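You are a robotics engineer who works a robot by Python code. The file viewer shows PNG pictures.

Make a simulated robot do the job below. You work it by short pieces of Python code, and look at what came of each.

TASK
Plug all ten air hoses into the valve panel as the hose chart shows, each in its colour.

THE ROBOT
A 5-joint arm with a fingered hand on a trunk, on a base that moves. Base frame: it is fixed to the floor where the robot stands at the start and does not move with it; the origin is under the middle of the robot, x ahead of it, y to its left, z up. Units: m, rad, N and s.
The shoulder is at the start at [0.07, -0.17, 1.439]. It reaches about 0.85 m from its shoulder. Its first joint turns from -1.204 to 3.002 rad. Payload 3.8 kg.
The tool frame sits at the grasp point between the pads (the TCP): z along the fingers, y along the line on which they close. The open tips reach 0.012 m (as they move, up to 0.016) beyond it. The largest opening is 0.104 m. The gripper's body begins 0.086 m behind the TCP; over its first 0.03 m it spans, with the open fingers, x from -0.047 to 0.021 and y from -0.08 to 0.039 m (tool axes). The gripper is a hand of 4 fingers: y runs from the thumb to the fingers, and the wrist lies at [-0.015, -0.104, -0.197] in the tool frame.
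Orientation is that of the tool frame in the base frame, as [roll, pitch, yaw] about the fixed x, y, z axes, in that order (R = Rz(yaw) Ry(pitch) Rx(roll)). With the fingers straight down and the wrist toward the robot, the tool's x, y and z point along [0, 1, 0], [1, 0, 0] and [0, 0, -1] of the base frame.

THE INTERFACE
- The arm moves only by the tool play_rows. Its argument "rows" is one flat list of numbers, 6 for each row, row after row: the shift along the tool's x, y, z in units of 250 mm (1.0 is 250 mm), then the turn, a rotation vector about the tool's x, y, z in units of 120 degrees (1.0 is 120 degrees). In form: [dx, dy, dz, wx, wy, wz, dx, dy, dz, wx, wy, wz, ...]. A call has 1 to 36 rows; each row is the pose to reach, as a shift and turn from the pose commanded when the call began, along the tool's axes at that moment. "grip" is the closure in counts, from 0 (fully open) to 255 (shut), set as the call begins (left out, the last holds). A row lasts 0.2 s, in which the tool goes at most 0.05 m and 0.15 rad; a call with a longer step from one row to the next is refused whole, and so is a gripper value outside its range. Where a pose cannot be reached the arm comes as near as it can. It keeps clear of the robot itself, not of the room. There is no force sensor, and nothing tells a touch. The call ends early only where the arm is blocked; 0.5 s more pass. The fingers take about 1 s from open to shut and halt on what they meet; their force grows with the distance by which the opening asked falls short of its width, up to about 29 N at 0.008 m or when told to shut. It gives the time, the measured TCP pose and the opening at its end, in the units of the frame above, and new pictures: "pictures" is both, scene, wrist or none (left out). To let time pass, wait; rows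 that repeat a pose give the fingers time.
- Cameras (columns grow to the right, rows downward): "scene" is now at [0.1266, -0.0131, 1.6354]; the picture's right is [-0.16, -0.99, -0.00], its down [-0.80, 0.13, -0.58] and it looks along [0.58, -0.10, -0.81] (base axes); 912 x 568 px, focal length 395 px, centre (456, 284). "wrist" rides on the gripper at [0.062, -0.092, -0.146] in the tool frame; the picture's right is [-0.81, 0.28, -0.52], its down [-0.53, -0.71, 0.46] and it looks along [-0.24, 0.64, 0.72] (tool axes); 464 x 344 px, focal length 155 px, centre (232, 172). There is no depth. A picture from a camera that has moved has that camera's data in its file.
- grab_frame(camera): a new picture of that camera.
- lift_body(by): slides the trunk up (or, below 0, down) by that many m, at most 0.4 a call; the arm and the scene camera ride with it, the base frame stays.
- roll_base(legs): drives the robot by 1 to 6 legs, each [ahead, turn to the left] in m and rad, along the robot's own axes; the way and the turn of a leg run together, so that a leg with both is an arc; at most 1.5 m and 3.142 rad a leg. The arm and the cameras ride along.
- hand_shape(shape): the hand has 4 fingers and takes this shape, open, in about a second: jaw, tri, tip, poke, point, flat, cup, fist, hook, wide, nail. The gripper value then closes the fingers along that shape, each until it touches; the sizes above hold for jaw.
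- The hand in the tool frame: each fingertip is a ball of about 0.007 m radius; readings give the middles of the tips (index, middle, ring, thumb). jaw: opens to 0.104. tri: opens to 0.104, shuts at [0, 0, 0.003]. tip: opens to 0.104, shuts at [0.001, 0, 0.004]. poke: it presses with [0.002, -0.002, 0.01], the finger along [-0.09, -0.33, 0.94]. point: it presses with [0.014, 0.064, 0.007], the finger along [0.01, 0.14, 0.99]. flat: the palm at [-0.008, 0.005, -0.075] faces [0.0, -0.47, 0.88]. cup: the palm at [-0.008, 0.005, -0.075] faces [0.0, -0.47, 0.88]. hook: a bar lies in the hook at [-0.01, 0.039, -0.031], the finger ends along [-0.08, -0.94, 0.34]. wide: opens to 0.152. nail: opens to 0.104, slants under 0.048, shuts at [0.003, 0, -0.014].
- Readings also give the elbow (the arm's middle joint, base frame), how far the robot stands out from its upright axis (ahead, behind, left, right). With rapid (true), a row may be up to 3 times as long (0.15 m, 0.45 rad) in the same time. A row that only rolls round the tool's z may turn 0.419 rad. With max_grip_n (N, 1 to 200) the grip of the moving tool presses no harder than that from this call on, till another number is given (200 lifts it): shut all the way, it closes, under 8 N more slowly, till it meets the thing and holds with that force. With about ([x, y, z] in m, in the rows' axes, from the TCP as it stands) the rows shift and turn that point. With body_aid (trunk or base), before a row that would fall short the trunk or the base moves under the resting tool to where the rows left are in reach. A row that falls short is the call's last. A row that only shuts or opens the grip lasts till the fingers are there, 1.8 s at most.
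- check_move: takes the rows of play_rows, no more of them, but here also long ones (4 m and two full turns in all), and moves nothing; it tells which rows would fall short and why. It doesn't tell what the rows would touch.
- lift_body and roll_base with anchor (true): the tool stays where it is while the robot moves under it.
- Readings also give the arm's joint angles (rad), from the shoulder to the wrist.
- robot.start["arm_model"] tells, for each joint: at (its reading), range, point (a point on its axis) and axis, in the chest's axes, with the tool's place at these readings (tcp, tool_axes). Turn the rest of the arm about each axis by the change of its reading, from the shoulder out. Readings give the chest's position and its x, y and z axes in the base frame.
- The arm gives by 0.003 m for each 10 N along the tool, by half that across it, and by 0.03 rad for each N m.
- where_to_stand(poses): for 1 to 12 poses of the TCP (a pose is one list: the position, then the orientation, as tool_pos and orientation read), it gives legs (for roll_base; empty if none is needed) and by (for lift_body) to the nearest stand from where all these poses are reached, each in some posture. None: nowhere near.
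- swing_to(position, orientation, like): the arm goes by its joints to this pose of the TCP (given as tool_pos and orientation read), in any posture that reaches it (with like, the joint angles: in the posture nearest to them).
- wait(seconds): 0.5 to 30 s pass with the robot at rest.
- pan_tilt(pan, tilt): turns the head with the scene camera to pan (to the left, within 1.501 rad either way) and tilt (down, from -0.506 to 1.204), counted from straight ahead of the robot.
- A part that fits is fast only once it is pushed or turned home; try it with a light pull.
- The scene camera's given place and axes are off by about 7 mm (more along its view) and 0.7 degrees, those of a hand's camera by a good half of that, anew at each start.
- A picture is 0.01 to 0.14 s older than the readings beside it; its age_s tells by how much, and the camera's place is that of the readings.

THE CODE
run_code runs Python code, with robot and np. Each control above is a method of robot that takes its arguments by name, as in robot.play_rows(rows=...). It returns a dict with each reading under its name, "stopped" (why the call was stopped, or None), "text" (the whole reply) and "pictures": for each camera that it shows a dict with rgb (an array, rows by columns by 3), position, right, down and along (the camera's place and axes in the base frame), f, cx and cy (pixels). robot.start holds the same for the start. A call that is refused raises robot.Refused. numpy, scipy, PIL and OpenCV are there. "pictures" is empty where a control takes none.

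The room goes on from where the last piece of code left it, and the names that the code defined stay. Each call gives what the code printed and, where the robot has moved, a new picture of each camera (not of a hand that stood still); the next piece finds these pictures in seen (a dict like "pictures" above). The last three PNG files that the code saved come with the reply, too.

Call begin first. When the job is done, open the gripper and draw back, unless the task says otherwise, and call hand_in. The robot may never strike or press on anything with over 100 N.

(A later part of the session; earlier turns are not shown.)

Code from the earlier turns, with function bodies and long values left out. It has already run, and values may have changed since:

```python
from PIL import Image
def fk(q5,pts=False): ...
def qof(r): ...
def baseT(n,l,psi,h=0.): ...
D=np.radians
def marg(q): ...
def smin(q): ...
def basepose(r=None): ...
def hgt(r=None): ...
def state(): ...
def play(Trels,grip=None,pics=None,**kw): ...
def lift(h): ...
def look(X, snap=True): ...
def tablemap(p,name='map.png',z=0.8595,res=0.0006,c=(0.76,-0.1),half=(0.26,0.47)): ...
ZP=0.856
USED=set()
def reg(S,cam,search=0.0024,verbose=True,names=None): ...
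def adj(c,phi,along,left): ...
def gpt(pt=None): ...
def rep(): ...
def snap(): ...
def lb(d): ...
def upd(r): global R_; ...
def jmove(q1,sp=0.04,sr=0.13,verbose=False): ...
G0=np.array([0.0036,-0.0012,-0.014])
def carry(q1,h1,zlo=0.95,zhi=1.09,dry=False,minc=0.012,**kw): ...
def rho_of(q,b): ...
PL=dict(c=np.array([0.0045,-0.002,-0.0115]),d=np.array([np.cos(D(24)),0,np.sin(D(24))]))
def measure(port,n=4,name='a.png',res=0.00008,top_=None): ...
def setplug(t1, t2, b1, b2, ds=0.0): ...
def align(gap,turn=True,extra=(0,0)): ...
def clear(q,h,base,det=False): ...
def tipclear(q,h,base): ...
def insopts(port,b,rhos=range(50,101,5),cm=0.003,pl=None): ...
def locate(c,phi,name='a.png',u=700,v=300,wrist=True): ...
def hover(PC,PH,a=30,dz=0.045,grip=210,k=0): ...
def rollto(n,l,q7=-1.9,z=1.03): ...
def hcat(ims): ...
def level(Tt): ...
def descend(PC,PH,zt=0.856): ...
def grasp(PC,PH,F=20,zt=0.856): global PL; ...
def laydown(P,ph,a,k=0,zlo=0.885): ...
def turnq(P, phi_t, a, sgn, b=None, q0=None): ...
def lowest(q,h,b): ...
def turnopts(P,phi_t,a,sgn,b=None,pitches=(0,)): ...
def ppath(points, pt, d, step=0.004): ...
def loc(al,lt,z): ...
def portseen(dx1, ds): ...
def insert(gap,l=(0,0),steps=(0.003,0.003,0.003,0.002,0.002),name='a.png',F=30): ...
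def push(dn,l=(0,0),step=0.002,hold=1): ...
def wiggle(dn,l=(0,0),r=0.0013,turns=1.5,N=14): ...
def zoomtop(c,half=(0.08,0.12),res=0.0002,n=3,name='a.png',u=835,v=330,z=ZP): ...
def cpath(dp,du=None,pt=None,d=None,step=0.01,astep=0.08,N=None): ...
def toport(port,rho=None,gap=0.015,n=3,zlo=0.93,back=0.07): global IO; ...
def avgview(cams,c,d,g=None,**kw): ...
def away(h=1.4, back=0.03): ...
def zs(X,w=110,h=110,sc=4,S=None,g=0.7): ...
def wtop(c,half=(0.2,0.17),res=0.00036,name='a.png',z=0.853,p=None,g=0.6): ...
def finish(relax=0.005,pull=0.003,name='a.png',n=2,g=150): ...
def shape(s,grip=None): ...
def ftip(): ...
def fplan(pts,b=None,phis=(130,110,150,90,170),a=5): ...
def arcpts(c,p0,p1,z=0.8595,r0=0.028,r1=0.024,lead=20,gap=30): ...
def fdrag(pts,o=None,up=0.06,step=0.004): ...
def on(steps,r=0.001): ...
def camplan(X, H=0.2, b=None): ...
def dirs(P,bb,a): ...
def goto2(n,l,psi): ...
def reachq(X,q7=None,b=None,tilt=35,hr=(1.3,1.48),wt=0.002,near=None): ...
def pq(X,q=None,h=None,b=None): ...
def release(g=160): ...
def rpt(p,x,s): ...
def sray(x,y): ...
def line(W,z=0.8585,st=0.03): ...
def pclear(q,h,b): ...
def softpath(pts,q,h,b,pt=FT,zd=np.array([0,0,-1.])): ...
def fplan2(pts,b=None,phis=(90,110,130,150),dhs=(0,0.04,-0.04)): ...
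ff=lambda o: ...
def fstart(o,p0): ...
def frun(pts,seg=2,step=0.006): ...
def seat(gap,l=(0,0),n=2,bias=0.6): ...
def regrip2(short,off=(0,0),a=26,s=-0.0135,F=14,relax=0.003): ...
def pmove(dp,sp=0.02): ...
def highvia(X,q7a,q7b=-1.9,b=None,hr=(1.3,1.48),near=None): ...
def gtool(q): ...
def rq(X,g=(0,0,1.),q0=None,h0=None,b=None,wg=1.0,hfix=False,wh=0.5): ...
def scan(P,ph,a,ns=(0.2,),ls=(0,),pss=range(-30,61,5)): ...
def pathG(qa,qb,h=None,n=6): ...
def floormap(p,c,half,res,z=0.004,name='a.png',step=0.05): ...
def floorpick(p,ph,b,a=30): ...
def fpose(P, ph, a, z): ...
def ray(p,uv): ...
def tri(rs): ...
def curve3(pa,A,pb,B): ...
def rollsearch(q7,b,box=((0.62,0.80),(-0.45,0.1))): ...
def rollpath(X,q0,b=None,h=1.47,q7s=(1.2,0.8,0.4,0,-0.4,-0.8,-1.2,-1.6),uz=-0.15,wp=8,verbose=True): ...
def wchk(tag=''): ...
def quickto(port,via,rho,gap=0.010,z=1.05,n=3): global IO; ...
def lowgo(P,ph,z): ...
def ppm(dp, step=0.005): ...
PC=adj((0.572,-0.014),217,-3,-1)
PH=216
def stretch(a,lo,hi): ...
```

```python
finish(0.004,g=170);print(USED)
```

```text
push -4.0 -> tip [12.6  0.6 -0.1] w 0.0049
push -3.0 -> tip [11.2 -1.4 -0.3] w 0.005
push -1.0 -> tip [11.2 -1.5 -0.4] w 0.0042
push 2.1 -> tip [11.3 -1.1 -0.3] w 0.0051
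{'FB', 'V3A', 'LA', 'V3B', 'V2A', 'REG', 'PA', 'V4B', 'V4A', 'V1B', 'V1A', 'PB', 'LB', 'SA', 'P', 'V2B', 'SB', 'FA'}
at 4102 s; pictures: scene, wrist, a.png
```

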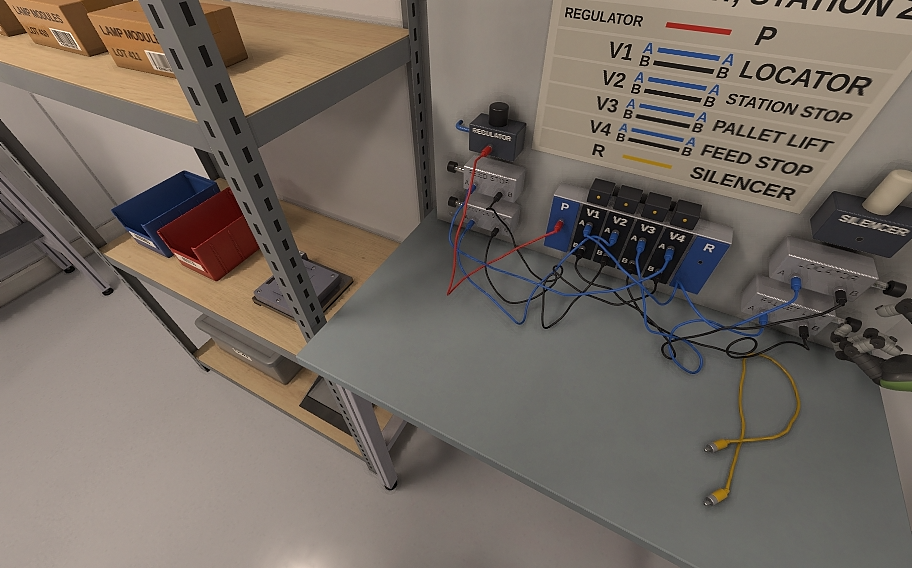

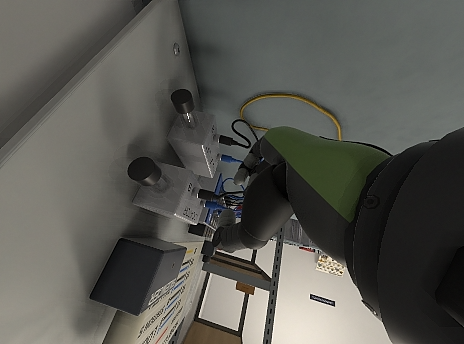

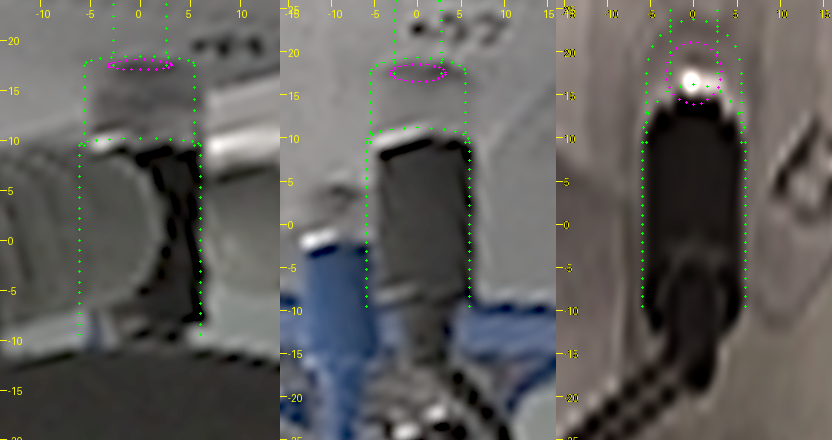

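```python
pmove([-0.03,0,0.015]);lb(0.04);play([np.eye(4)],grip=210)
S=snap();ps=reg(S,'scene',verbose=False)
look((0.72,-0.3,0.86));S=snap();ps=reg(S,'scene',verbose=False);tablemap(ps,'map.png',z=ZP,res=0.0008)
i1=locate((0.686,-0.321),135,None,u=560,v=330,wrist=False);i2=locate((0.608,-0.324),143,None,u=560,v=330,wrist=False);hcat([i1,i2]).save('a.png')
b=basepose()
scan((0.686,-0.321),135,30,ns=(b[0],),ls=(b[1],),pss=range(-30,61,5))
scan((0.608,-0.324),143,30,ns=(b[0],),ls=(b[1],),pss=range(-30,61,5))
for p in ['R','SIL']:
    for ps_ in (20,30,40,50):
        print(p,ps_,[(o['rho'],round(o['c'],3),round(o['fc'],3),round(o['m'],2)) for o in insopts(p,(b[0],b[1],D(ps_)),rhos=range(50,106,10))])
```

```text
n 0.19 l -0.15 [(15, 0.46, 0.091), (20, 0.34, 0.108), (25, 0.27, 0.113), (30, 0.22, 0.115), (35, 0.19, 0.116), (40, 0.17, 0.117), (45, 0.16, 0.117), (50, 0.16, 0.115), (55, 0.17, 0.112), (60, 0.19, 0.105)]
n 0.19 l -0.15 [(10, 0.41, 0.095), (15, 0.27, 0.113), (20, 0.19, 0.118), (25, 0.13, 0.119), (30, 0.09, 0.12)]
R 20 []
R 30 [(60, 0.019, 0.031, 0.16), (70, 0.006, 0.035, 0.34), (80, 0.006, 0.038, 0.48), (90, 0.006, 0.04, 0.57)]
R 40 [(60, 0.019, 0.031, 0.08), (70, 0.006, 0.035, 0.23), (80, 0.006, 0.038, 0.36), (90, 0.006, 0.04, 0.48)]
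R 50 [(70, 0.006, 0.035, 0.2), (80, 0.006, 0.038, 0.32), (90, 0.006, 0.04, 0.44), (100, 0.007, 0.039, 0.55)]
SIL 20 [(60, 0.031, 0.047, 0.2), (70, 0.027, 0.039, 0.36)]
SIL 30 [(60, 0.031, 0.047, 0.11), (70, 0.027, 0.039, 0.24), (80, 0.025, 0.032, 0.37), (90, 0.024, 0.027, 0.5)]
SIL 40 [(80, 0.025, 0.032, 0.31), (90, 0.024, 0.027, 0.42), (100, 0.026, 0.025, 0.54)]
SIL 50 [(90, 0.024, 0.027, 0.42), (100, 0.026, 0.025, 0.54)]
at 4109 s; pictures: scene, wrist, map.png, a.png
```

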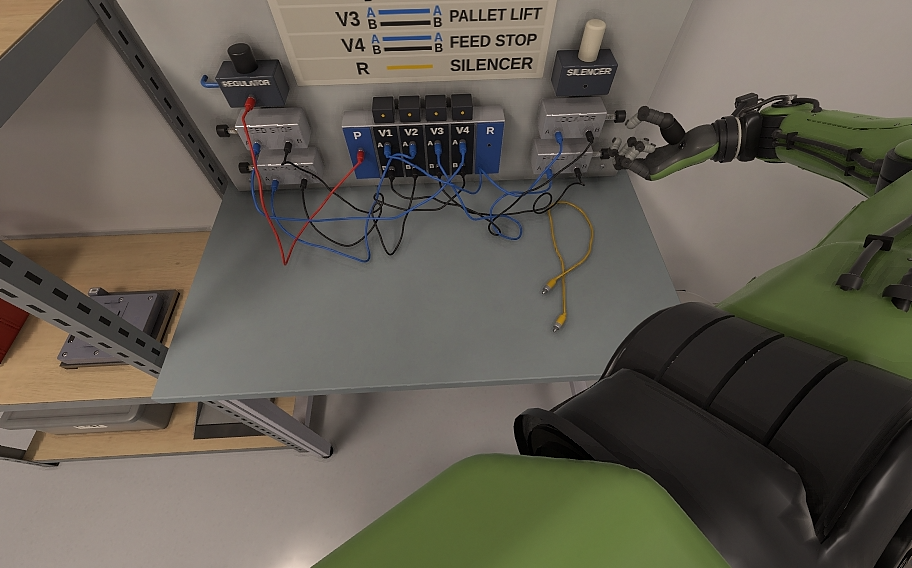

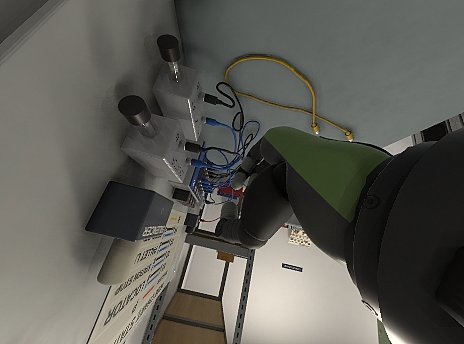

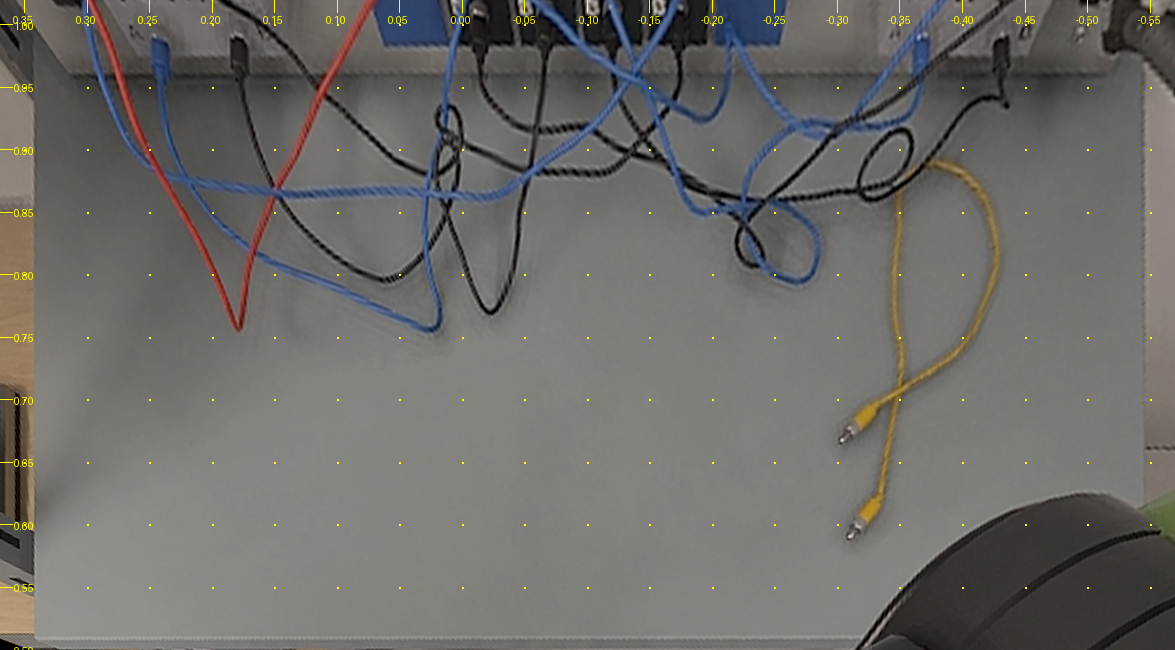

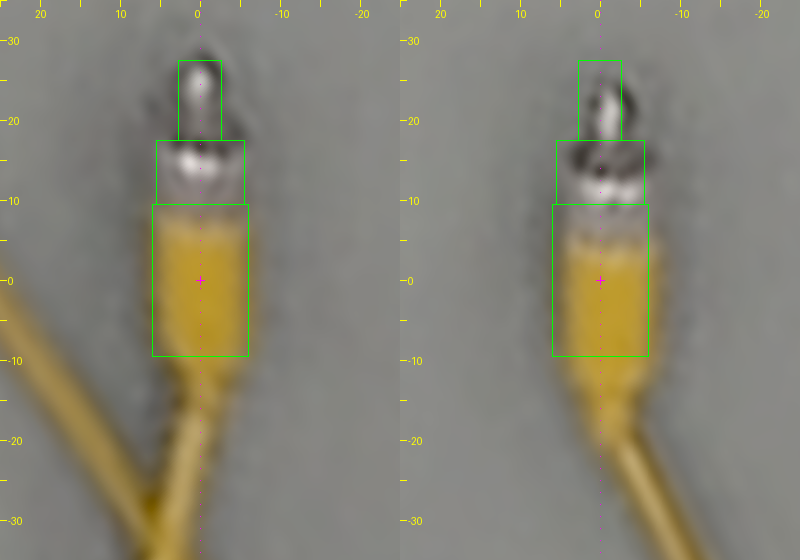

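```python
rollto(0.74,-0.36,q7=1.4,z=1.1)
PH=135;PC=adj((0.686,-0.321),135,-0.5,0)
hover(PC,PH,30,0.045);rep();locate(PC,PH,u=600,v=300);
```

```text
via [-1.05  1.8   1.8  -0.1   0.  ] h 1.47 [ 0.7507 -0.3447  1.0485] tilt 29
NOTE: ["out of reach, approached as far as the arm can: row 6 (row 6: the arm can't take that pose from this posture; short by 0.011 m and 0.035 rad)"]
jmove off: at [-0.84   1.663  1.464  0.485 -1.784] wanted [-1.0247  1.7839  1.7578 -0.0269 -1.782 ] dh 0.003
NOTE: ["out of reach, approached as far as the arm can: row 3 (row 3: the arm can't take that pose from this posture; short by 0.019 m and 0.07 rad)"]
jmove off: at [-0.981  1.752  1.688  0.094 -1.784] wanted [-1.0247  1.7839  1.7578 -0.0269 -1.782 ] dh -0.001
Traceback (most recent call last):
  File "code502", line 1, in <module>
    rollto(0.74,-0.36,q7=1.4,z=1.1)
    ~~~~~~^^^^^^^^^^^^^^^^^^^^^^^^^
  File "code59", line 15, in rollto
    assert carry(q,h,zlo=0.92,zhi=1.12,sp=0.03,sr=0.11)
           ~~~~~^^^^^^^^^^^^^^^^^^^^^^^^^^^^^^^^^^^^^^^
AssertionError
at 4113 s; pictures: scene, wrist
```

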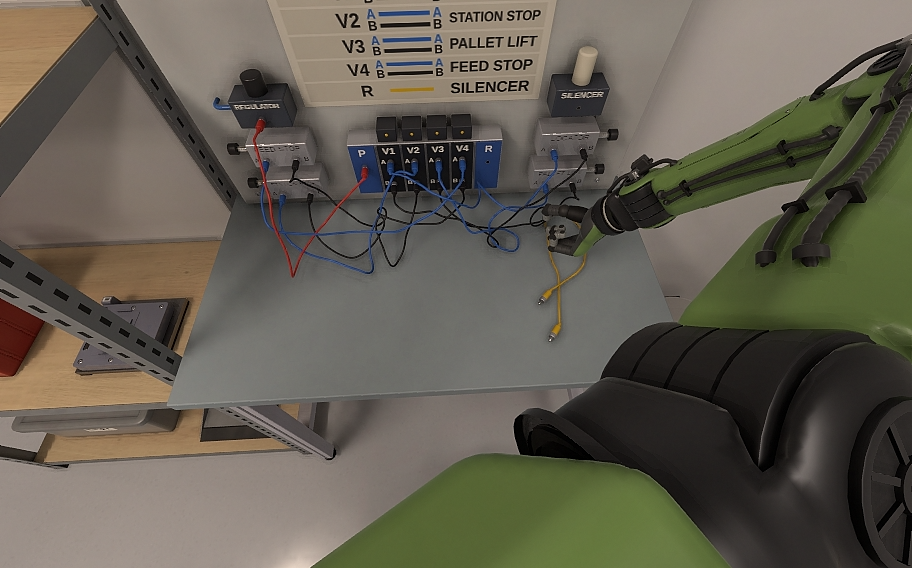

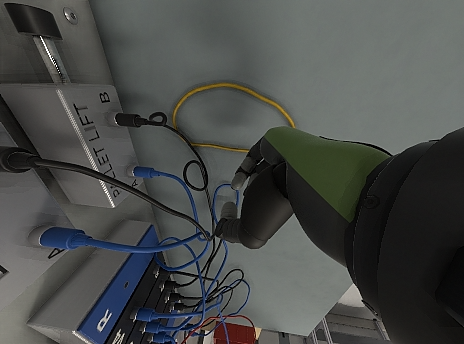

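```python
state(); rep(); print(smin(qof(R_)))
```

```text
t=4112 base n 0.191 l -0.150 psi 30.7 h 1.321 q [-0.981  1.752  1.688  0.094 -1.784] tcp [ 0.8027 -0.3149  0.9292] w 0.0191 out [0.45, 0.272, 0.309, 0.577]
G [ 0.7984 -0.3274  0.9351] phi -5.4 pitch -7.5 ytilt -70.4 h 1.321 w 0.0191 tips [ 0.0029  0.0161 -0.0143  0.0021 -0.0172 -0.0146] tipz [0.9189 0.9503]
0.1089670509011204
at 4113 s; pictures: none, as the robot has not moved
```

```python
lift(1.47);q=qof(R_).copy();b=basepose()
print([round(min(clear(np.r_[q[:4],x],hgt(),b),tipclear(np.r_[q[:4],x],hgt(),b)),3) for x in np.linspace(q[4],1.4,8)])
assert min(min(clear(np.r_[q[:4],x],hgt(),b),tipclear(np.r_[q[:4],x],hgt(),b)) for x in np.linspace(q[4],1.4,8))>0.03
q[4]=1.4;print(jmove(q,sp=0.03,sr=0.13));state()
PH=135;PC=adj((0.686,-0.321),135,-0.5,0)
hover(PC,PH,30,0.045);rep();locate(PC,PH,u=600,v=300);
```

```text
[0.082, 0.073, 0.078, 0.087, 0.101, 0.112, 0.107, 0.104]
True
t=4121 base n 0.191 l -0.151 psi 30.7 h 1.469 q [-0.979  1.758  1.681  0.099  1.4  ] tcp [ 0.7483 -0.3484  1.0393] w 0.0191 out [0.435, 0.272, 0.309, 0.576]
q=[-0.94  1.6   1.6   0.53  1.72] h=1.253 c=0.044 m=0.214 s=0.115
G [ 0.6851 -0.3206  0.901 ] phi 134.9 pitch 0.3 ytilt -0.0 h 1.298 w 0.0191 tips [ 0.0029  0.0161 -0.0143  0.0021 -0.0172 -0.0146] tipz [0.9009 0.9008]
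at 4127 s; pictures: scene, wrist, a.png
```

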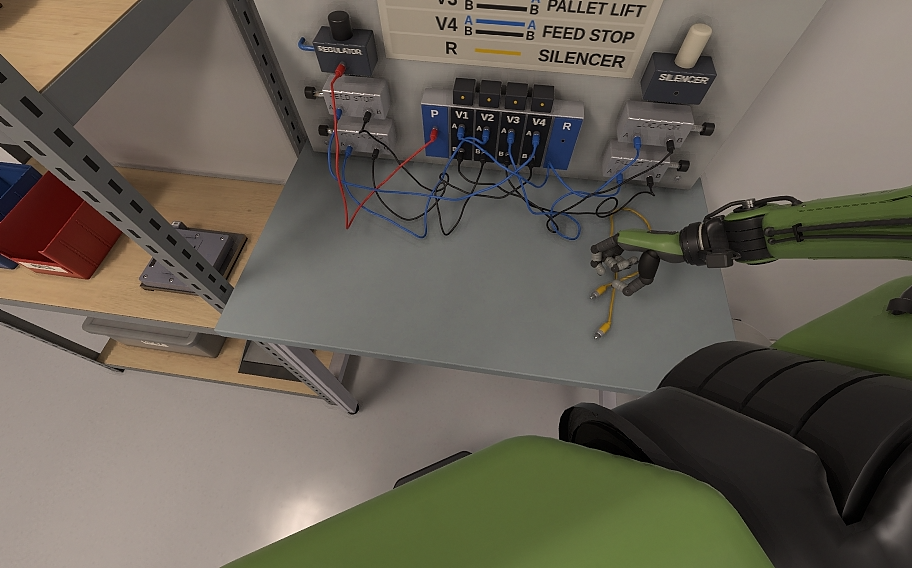

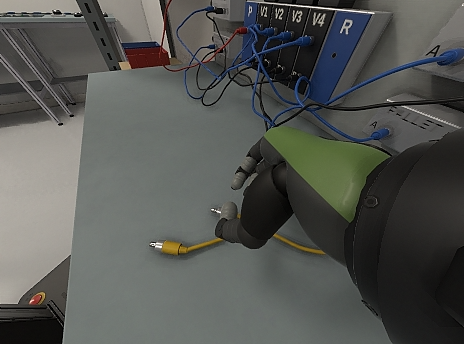

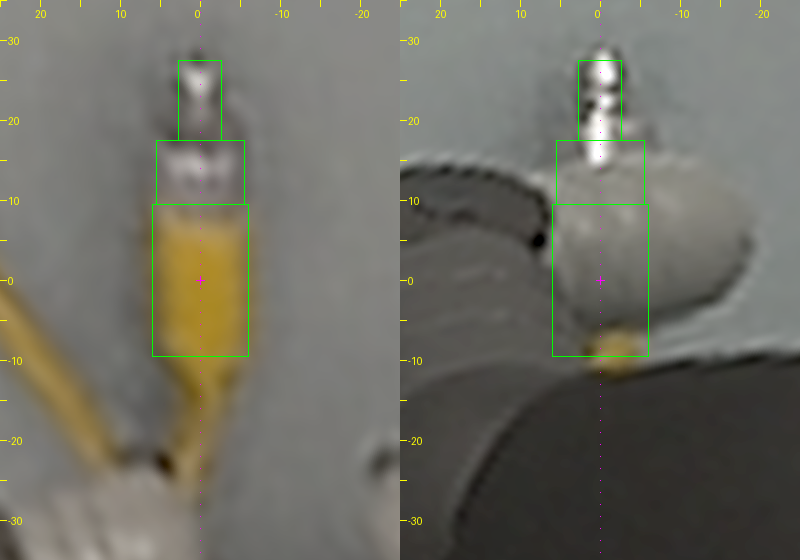

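```python
S_pre=snap()
PC2=adj(PC,PH,-1.5,0)
ok=grasp(PC2,PH,F=10,zt=0.855);print(ok,R_['width'])
```

```text
G [ 0.6886 -0.3233  0.8571] phi 135.1 pitch 0.1 ytilt 0.3 h 1.250 w 0.0194 tips [ 0.0029  0.0161 -0.0143  0.0044 -0.0171 -0.0161] tipz [0.8571 0.8592]
G [ 0.6889 -0.3229  0.8573] phi 135.1 pitch 0.0 ytilt 0.4 h 1.250 w 0.0105 tips [ 0.0044  0.0108 -0.0135  0.004  -0.0126 -0.0155] tipz [0.8574 0.8587]
G [ 0.6876 -0.3227  0.888 ] phi 135.1 pitch -0.0 ytilt 0.3 h 1.283 w 0.0063 tips [ 0.0035  0.0091 -0.0129  0.0034 -0.0128 -0.0144] tipz [0.8871 0.8882]
True 0.0063
at 4133 s; pictures: scene, wrist, a.png
```

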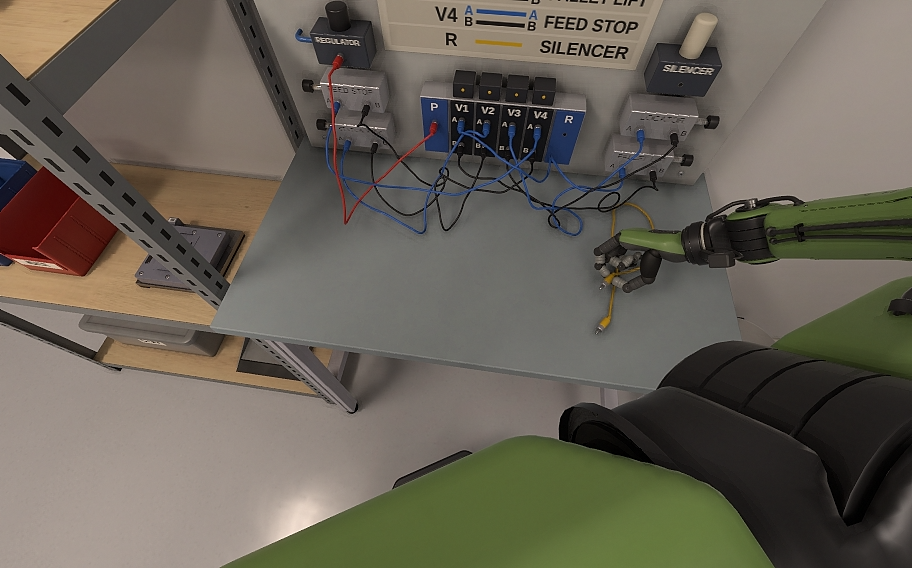

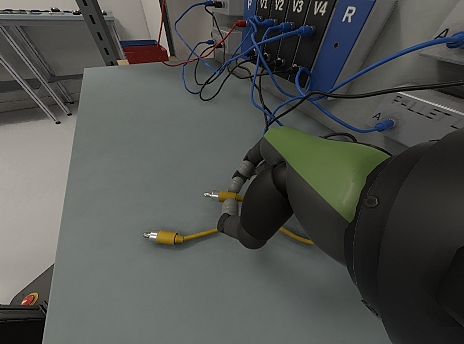

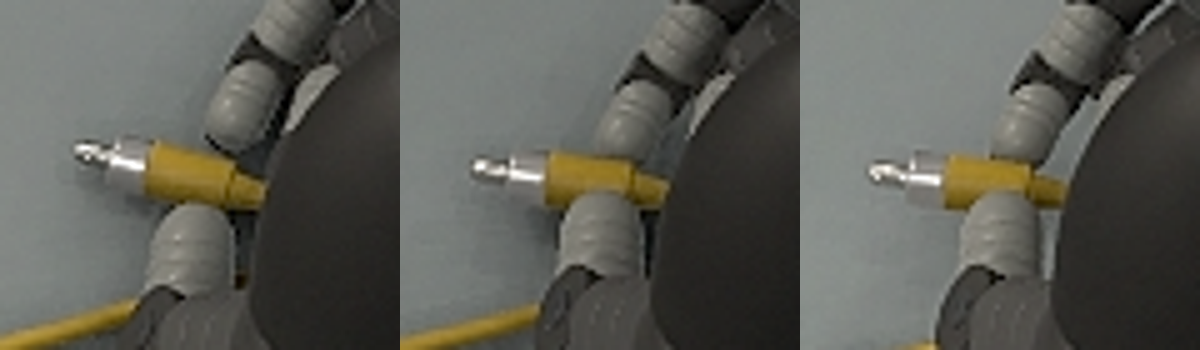

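```python
play([np.eye(4)],grip=255,max_grip_n=7)
lb(0.8575-gpt()[2]);rep();play([np.eye(4)]*2,grip=210);lb(0.03)
locate(PC,PH,u=600,v=300);
```

```text
G [ 0.6906 -0.3216  0.8581] phi 135.0 pitch 0.0 ytilt 0.2 h 1.253 w 0.0070 tips [ 0.0039  0.0098 -0.0136  0.0032 -0.0131 -0.0149] tipz [0.858  0.8586]
at 4139 s; pictures: scene, wrist, a.png
```

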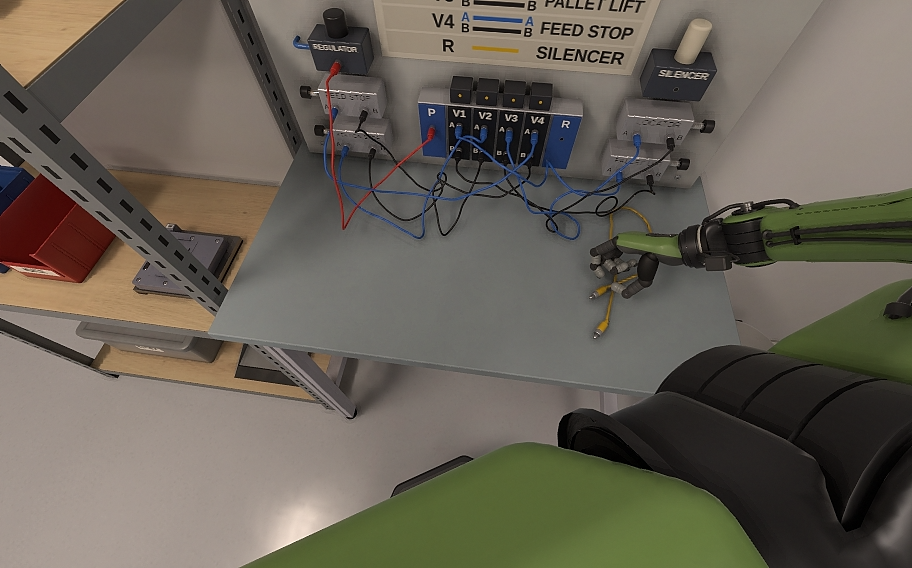

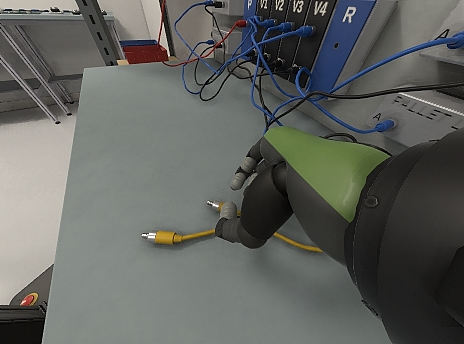

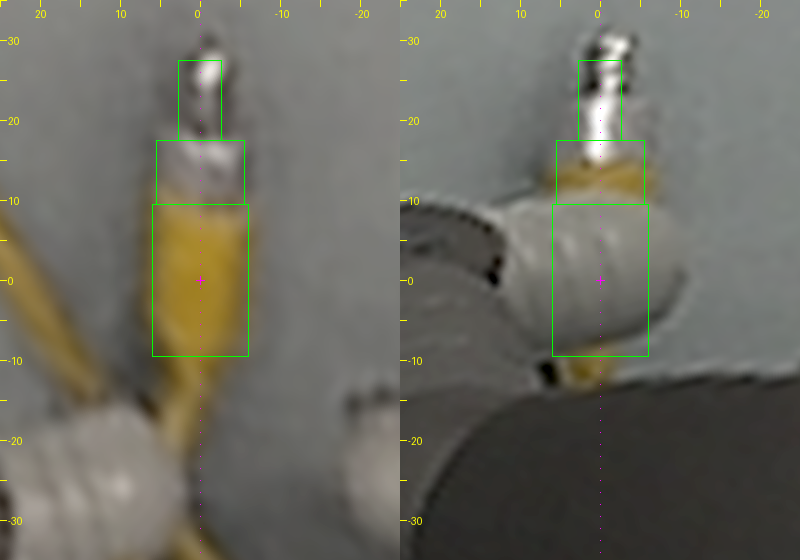

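```python
PC2=adj(PC,PH,2.8,0.5)
ok=grasp(PC2,133,F=10,zt=0.855);print(ok,R_['width'])
```

```text
G [ 0.6866 -0.3199  0.858 ] phi 132.9 pitch -0.0 ytilt -0.2 h 1.256 w 0.0188 tips [ 0.0028  0.0154 -0.0149  0.0029 -0.0171 -0.0159] tipz [0.8584 0.8594]
G [ 0.6865 -0.3195  0.8582] phi 132.9 pitch -0.1 ytilt -0.2 h 1.256 w 0.0103 tips [ 0.004   0.0106 -0.0135  0.0043 -0.0138 -0.0147] tipz [0.858  0.8592]
G [ 0.6839 -0.3198  0.8875] phi 133.0 pitch 0.0 ytilt -0.3 h 1.288 w 0.0071 tips [ 0.0041  0.0089 -0.0144  0.0034 -0.0125 -0.0151] tipz [0.8881 0.8884]
True 0.0071
at 4145 s; pictures: scene, wrist, a.png
```

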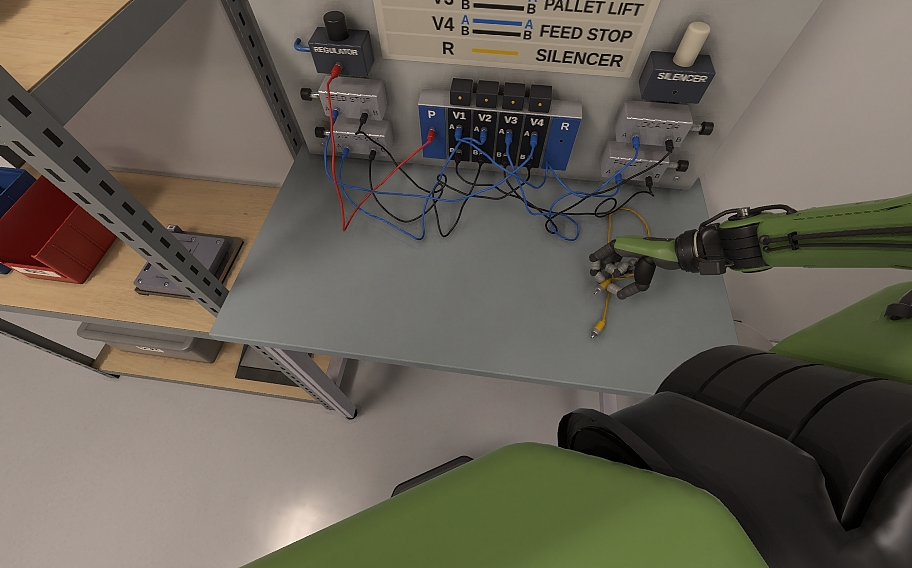

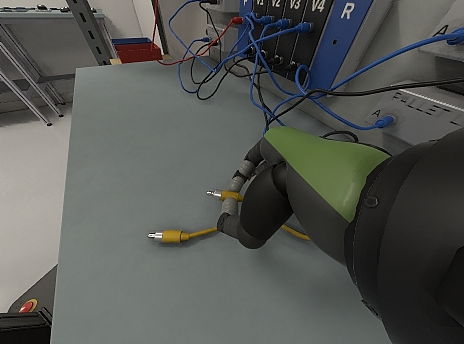

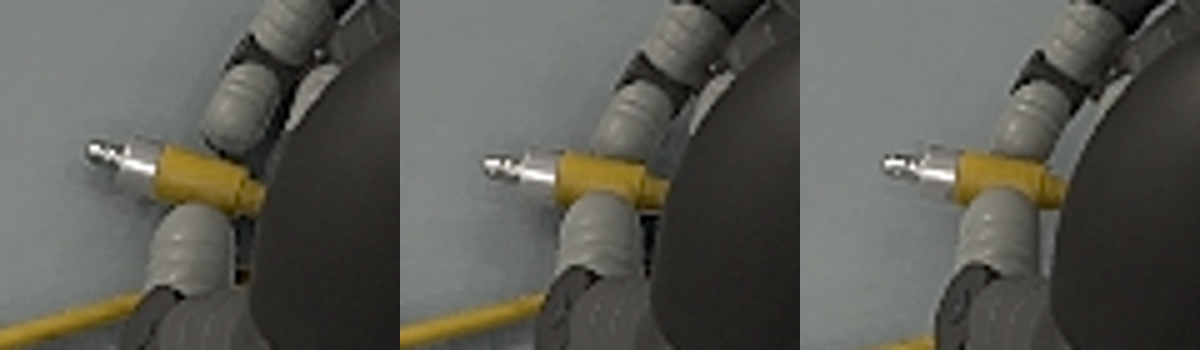

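```python
lift(min(1.484,hgt()+0.97-gpt()[2]));b=basepose()
qv=np.array([-0.98,1.95,1.72,0.1,qof(R_)[4]])
G=np.array([((baseT(*b,1.44)@fk(np.r_[qv[:4],x]))@np.r_[G0,1])[:3] for x in np.linspace(1.7,-1.9,6)]);print(np.round(G,3))
cl=min(min(clear(np.r_[qv[:4],x],1.44,b),tipclear(np.r_[qv[:4],x],1.44,b)) for x in np.linspace(1.7,-1.9,8));print(cl);assert cl>0.035
assert carry(qv,1.44,zlo=0.95,zhi=1.14,sp=0.04,sr=0.13);wchk('via')
qv[4]=-1.9;assert jmove(qv,sp=0.04,sr=0.14);wchk('rolled')
look((0.78,-0.25,0.95))
```

```text
[[ 0.759 -0.295  1.055]
 [ 0.774 -0.313  1.051]
 [ 0.796 -0.32   1.055]
 [ 0.815 -0.311  1.066]
 [ 0.822 -0.292  1.078]
 [ 0.812 -0.271  1.085]]
0.061523609988296854
via w 0.0069 [ 0.758 -0.297  1.056] [ 0.0041  0.0089 -0.0144  0.0034 -0.0125 -0.0151]
rolled w 0.0068 [ 0.81  -0.271  1.084] [ 0.0041  0.0089 -0.0144  0.0034 -0.0125 -0.0151]
at 4157 s; pictures: scene, wrist
```

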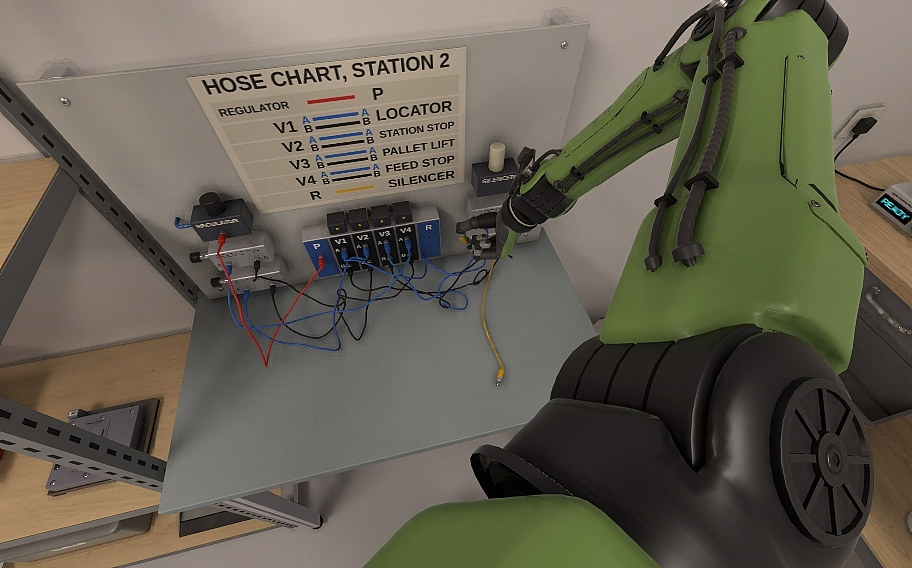

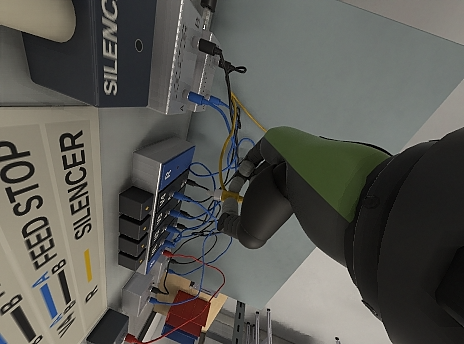

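```python
def zoom(im,x0,y0,x1,y1,k): return np.array(Image.fromarray(im[y0:y1,x0:x1]).resize(((x1-x0)*k,(y1-y0)*k),Image.BICUBIC))
Image.fromarray(zoom(seen['scene']['rgb'],400,170,560,330,6)).save('a.png')
Image.fromarray(zoom(seen['wrist']['rgb'],170,20,320,240,5)).save('b.png')
```

```text
at 4157 s; pictures: a.png, b.png
```

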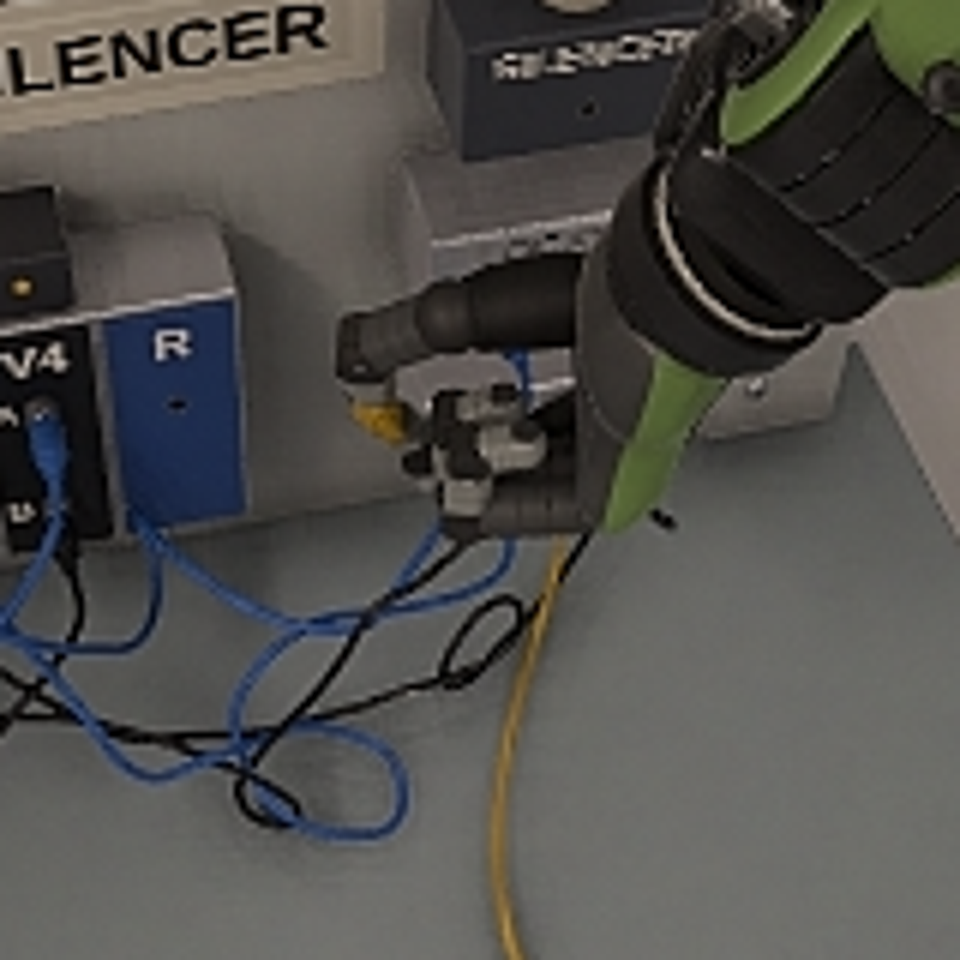

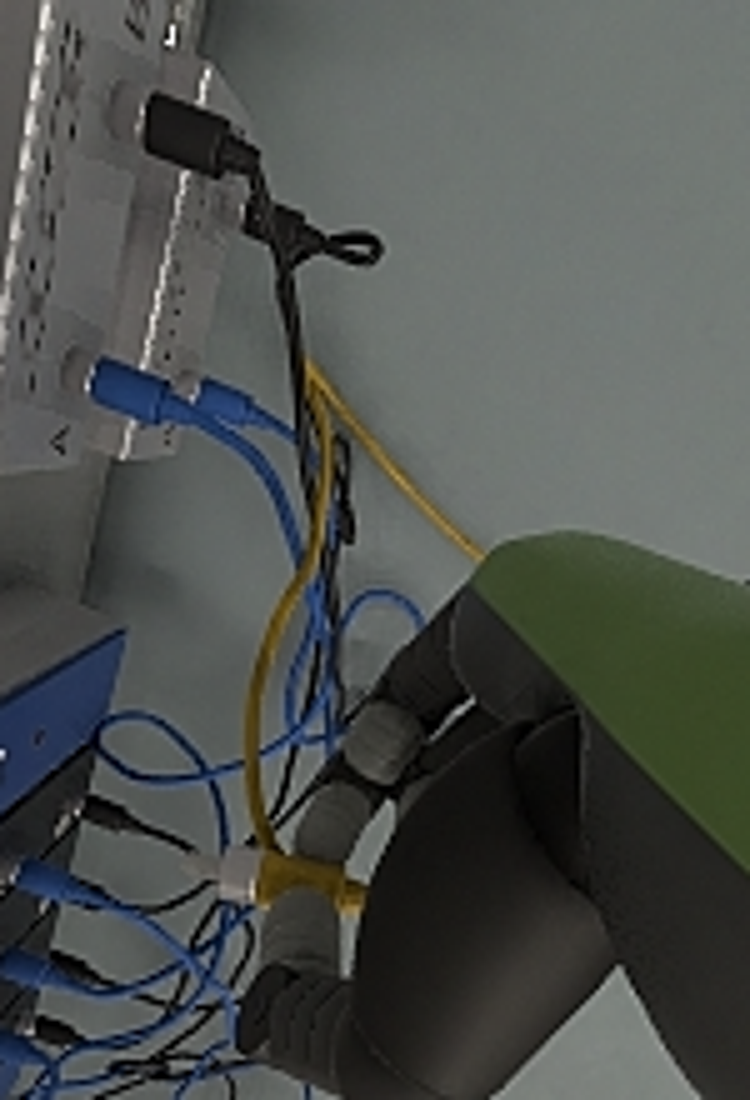

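```python
b=basepose()
for q in ([-0.98,2.1,2.0,0.1,-1.9],[-0.98,2.2,2.1,0.1,-1.9],[-0.98,2.3,2.2,0.1,-1.9],[-0.98,2.1,2.2,0.1,-1.9],[-0.98,2.2,2.2,0.4,-1.9],[-0.9,2.2,2.1,0.5,-1.9],[-0.98,2.0,2.2,0.4,-1.9],[-0.98,2.0,2.1,0.7,-1.9]):
    T=baseT(*b,1.40)@fk(np.array(q));print(q,np.round((T@np.r_[G0,1])[:3],3),np.round(T[:3,:3]@PL['d'],2),round(marg(np.array(q)),2),np.round(clear(np.array(q),1.4,b),3),round(smin(np.array(q)),3))
```

```text
[-0.98, 2.1, 2.0, 0.1, -1.9] [ 0.702 -0.176  1.056] [ 0.93  0.34 -0.16] 0.17 0.165 0.111
[-0.98, 2.2, 2.1, 0.1, -1.9] [ 0.657 -0.148  1.065] [ 0.86  0.46 -0.22] 0.17 0.203 0.111
[-0.98, 2.3, 2.2, 0.1, -1.9] [ 0.608 -0.13   1.074] [ 0.78  0.55 -0.28] 0.17 0.224 0.111
[-0.98, 2.1, 2.2, 0.1, -1.9] [ 0.61  -0.143  1.07 ] [ 0.85  0.44 -0.28] 0.17 0.213 0.112
[-0.98, 2.2, 2.2, 0.4, -1.9] [ 0.553 -0.131  1.097] [ 0.65  0.63 -0.42] 0.17 0.235 0.111
[-0.9, 2.2, 2.1, 0.5, -1.9] [ 0.6   -0.127  1.117] [ 0.68  0.65 -0.35] 0.25 0.219 0.106
[-0.98, 2.0, 2.2, 0.4, -1.9] [ 0.556 -0.138  1.097] [ 0.73  0.55 -0.4 ] 0.17 0.226 0.118
[-0.98, 2.0, 2.1, 0.7, -1.9] [ 0.549 -0.149  1.118] [ 0.6   0.66 -0.45] 0.17 0.216 0.121
at 4157 s; pictures: none, as the robot has not moved
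```

```python
assert jmove([-0.98,2.1,2.18,0.1,-1.9],sp=0.035,sr=0.12);wchk('back');lift(1.40)
look((0.72,-0.22,0.95))
```

```text
back w 0.0068 [ 0.619 -0.146  1.107] [ 0.0041  0.0089 -0.0144  0.0034 -0.0125 -0.0151]
at 4161 s; pictures: scene, wrist
```

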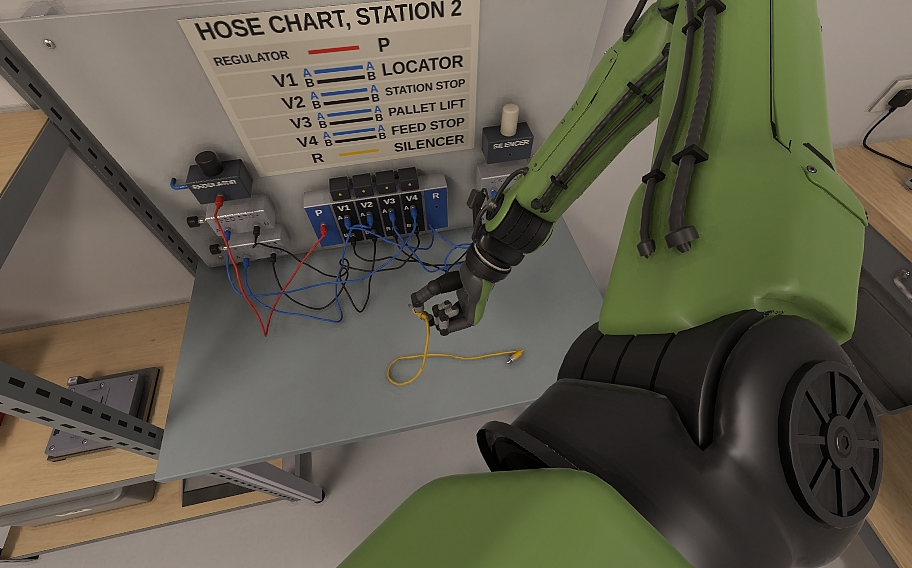

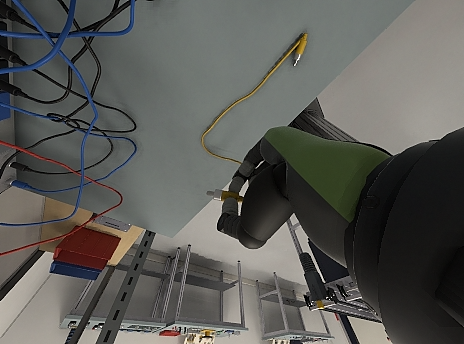

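```python
assert jmove([-0.98,1.95,1.75,0.15,-1.9],sp=0.035,sr=0.12);wchk('fwd')
toport('R',65,gap=0.010,n=3,zlo=0.99,back=0.055);print(clear(qof(R_),hgt(),basepose(),True),qof(R_))
```

```text
fwd w 0.0068 [ 0.789 -0.256  1.041] [ 0.0041  0.0089 -0.0144  0.0034 -0.0125 -0.0151]
rho=65 q=[-0.91  2.22  1.56  0.24 -1.55] h=1.256 c=0.009 fc=0.033 vis=-6.637 m=0.243 s=0.098
rho 69
tip gap 8.7 mm; port at x1 -2.0 x2 0.6; dir [ 1.      0.0016 -0.0067] e [-0.7827 -0.6224] [-0.9506  0.3105] reg shift [ 0.2  0.5 -1.2] w 0.0067
(0.0265, 'sil', 0) [-0.853  2.129  1.641  0.22  -1.606]
at 4172 s; pictures: scene, wrist, a.png
```

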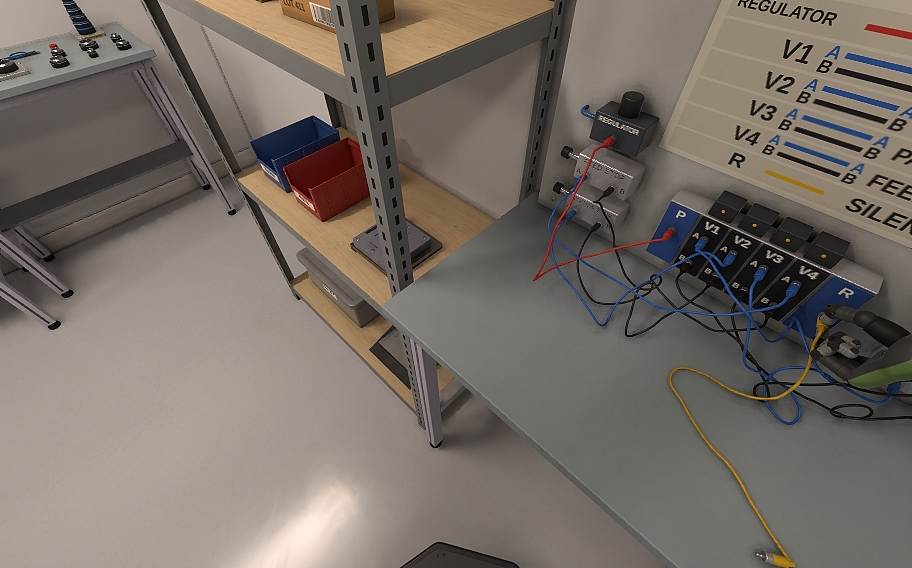

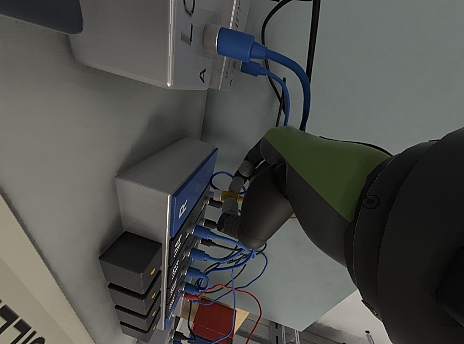

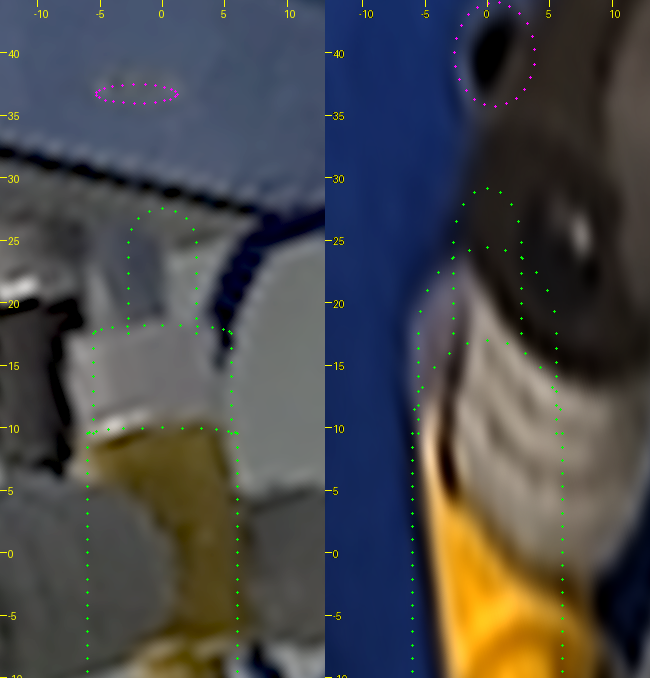

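```python
setplug(-2.4,-1.8,-0.4,0.7,-0.3);portseen(0,0.2);align(0.003);play([np.eye(4)],grip=255,max_grip_n=14);measure('R',3);print(clear(qof(R_),hgt(),basepose(),True),qof(R_),rho_of(qof(R_),basepose()))
```

```text
plug in hand [ 0.0041 -0.0032 -0.0123] a 31.0 b -2.4
move [ 6.2 -1.9  1.7]
tip gap 3.6 mm; port at x1 1.2 x2 -0.6; dir [1.     0.0045 0.0058] e [-0.7776 -0.6287] [-0.9503  0.3113] reg shift [0.2 1.3 0.7] w 0.0061
(0.0368, 'sil', 0) [-0.848  2.142  1.696  0.091 -1.489] 70.52314849241662
at 4177 s; pictures: scene, wrist, a.png
```

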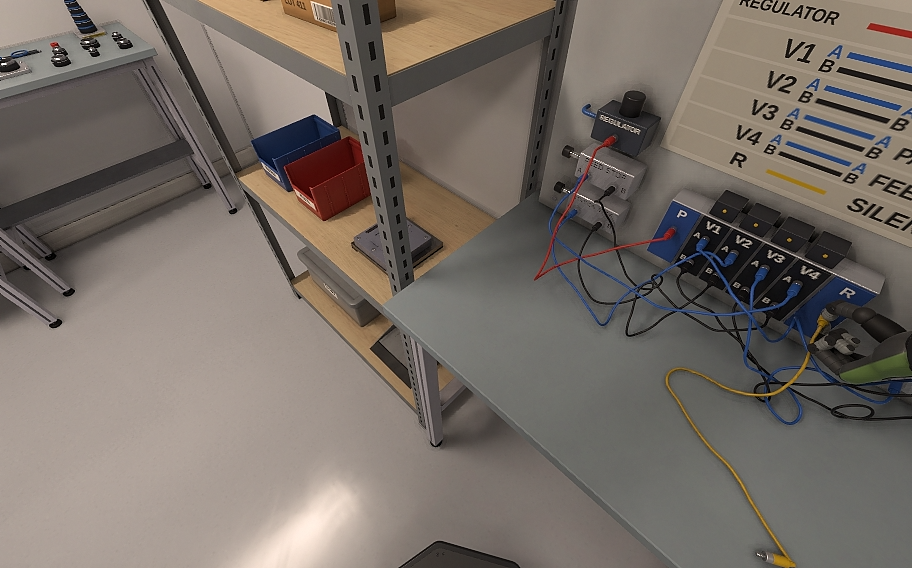

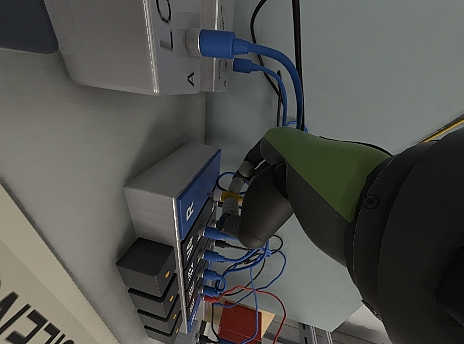

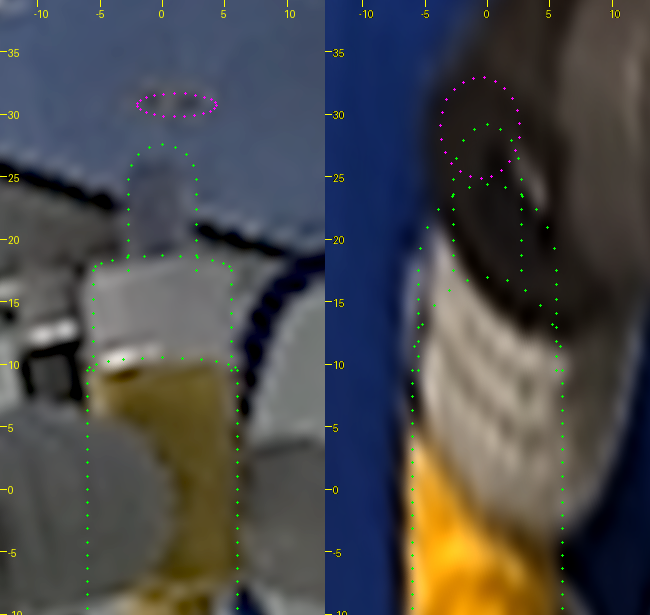

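```python
seat(0.0038,(1.2,0.1),3,bias=0.3);print(R_['width'])
```

```text
push 4.3 -> tip [ 1.6 -0.4 -0.4] w 0.0061
wiggle 3.5 -> tip [ 2.5 -0.1  0.6] w 0.0052
wiggle 3.0 -> tip [ 5.  -1.5  0.4] w 0.0052
wiggle 3.0 -> tip [ 6.9 -0.4  0.9] w 0.0052
(0.0271, 'sil', 0) rho 68
0.0052
at 4190 s; pictures: scene, wrist, a.png
```

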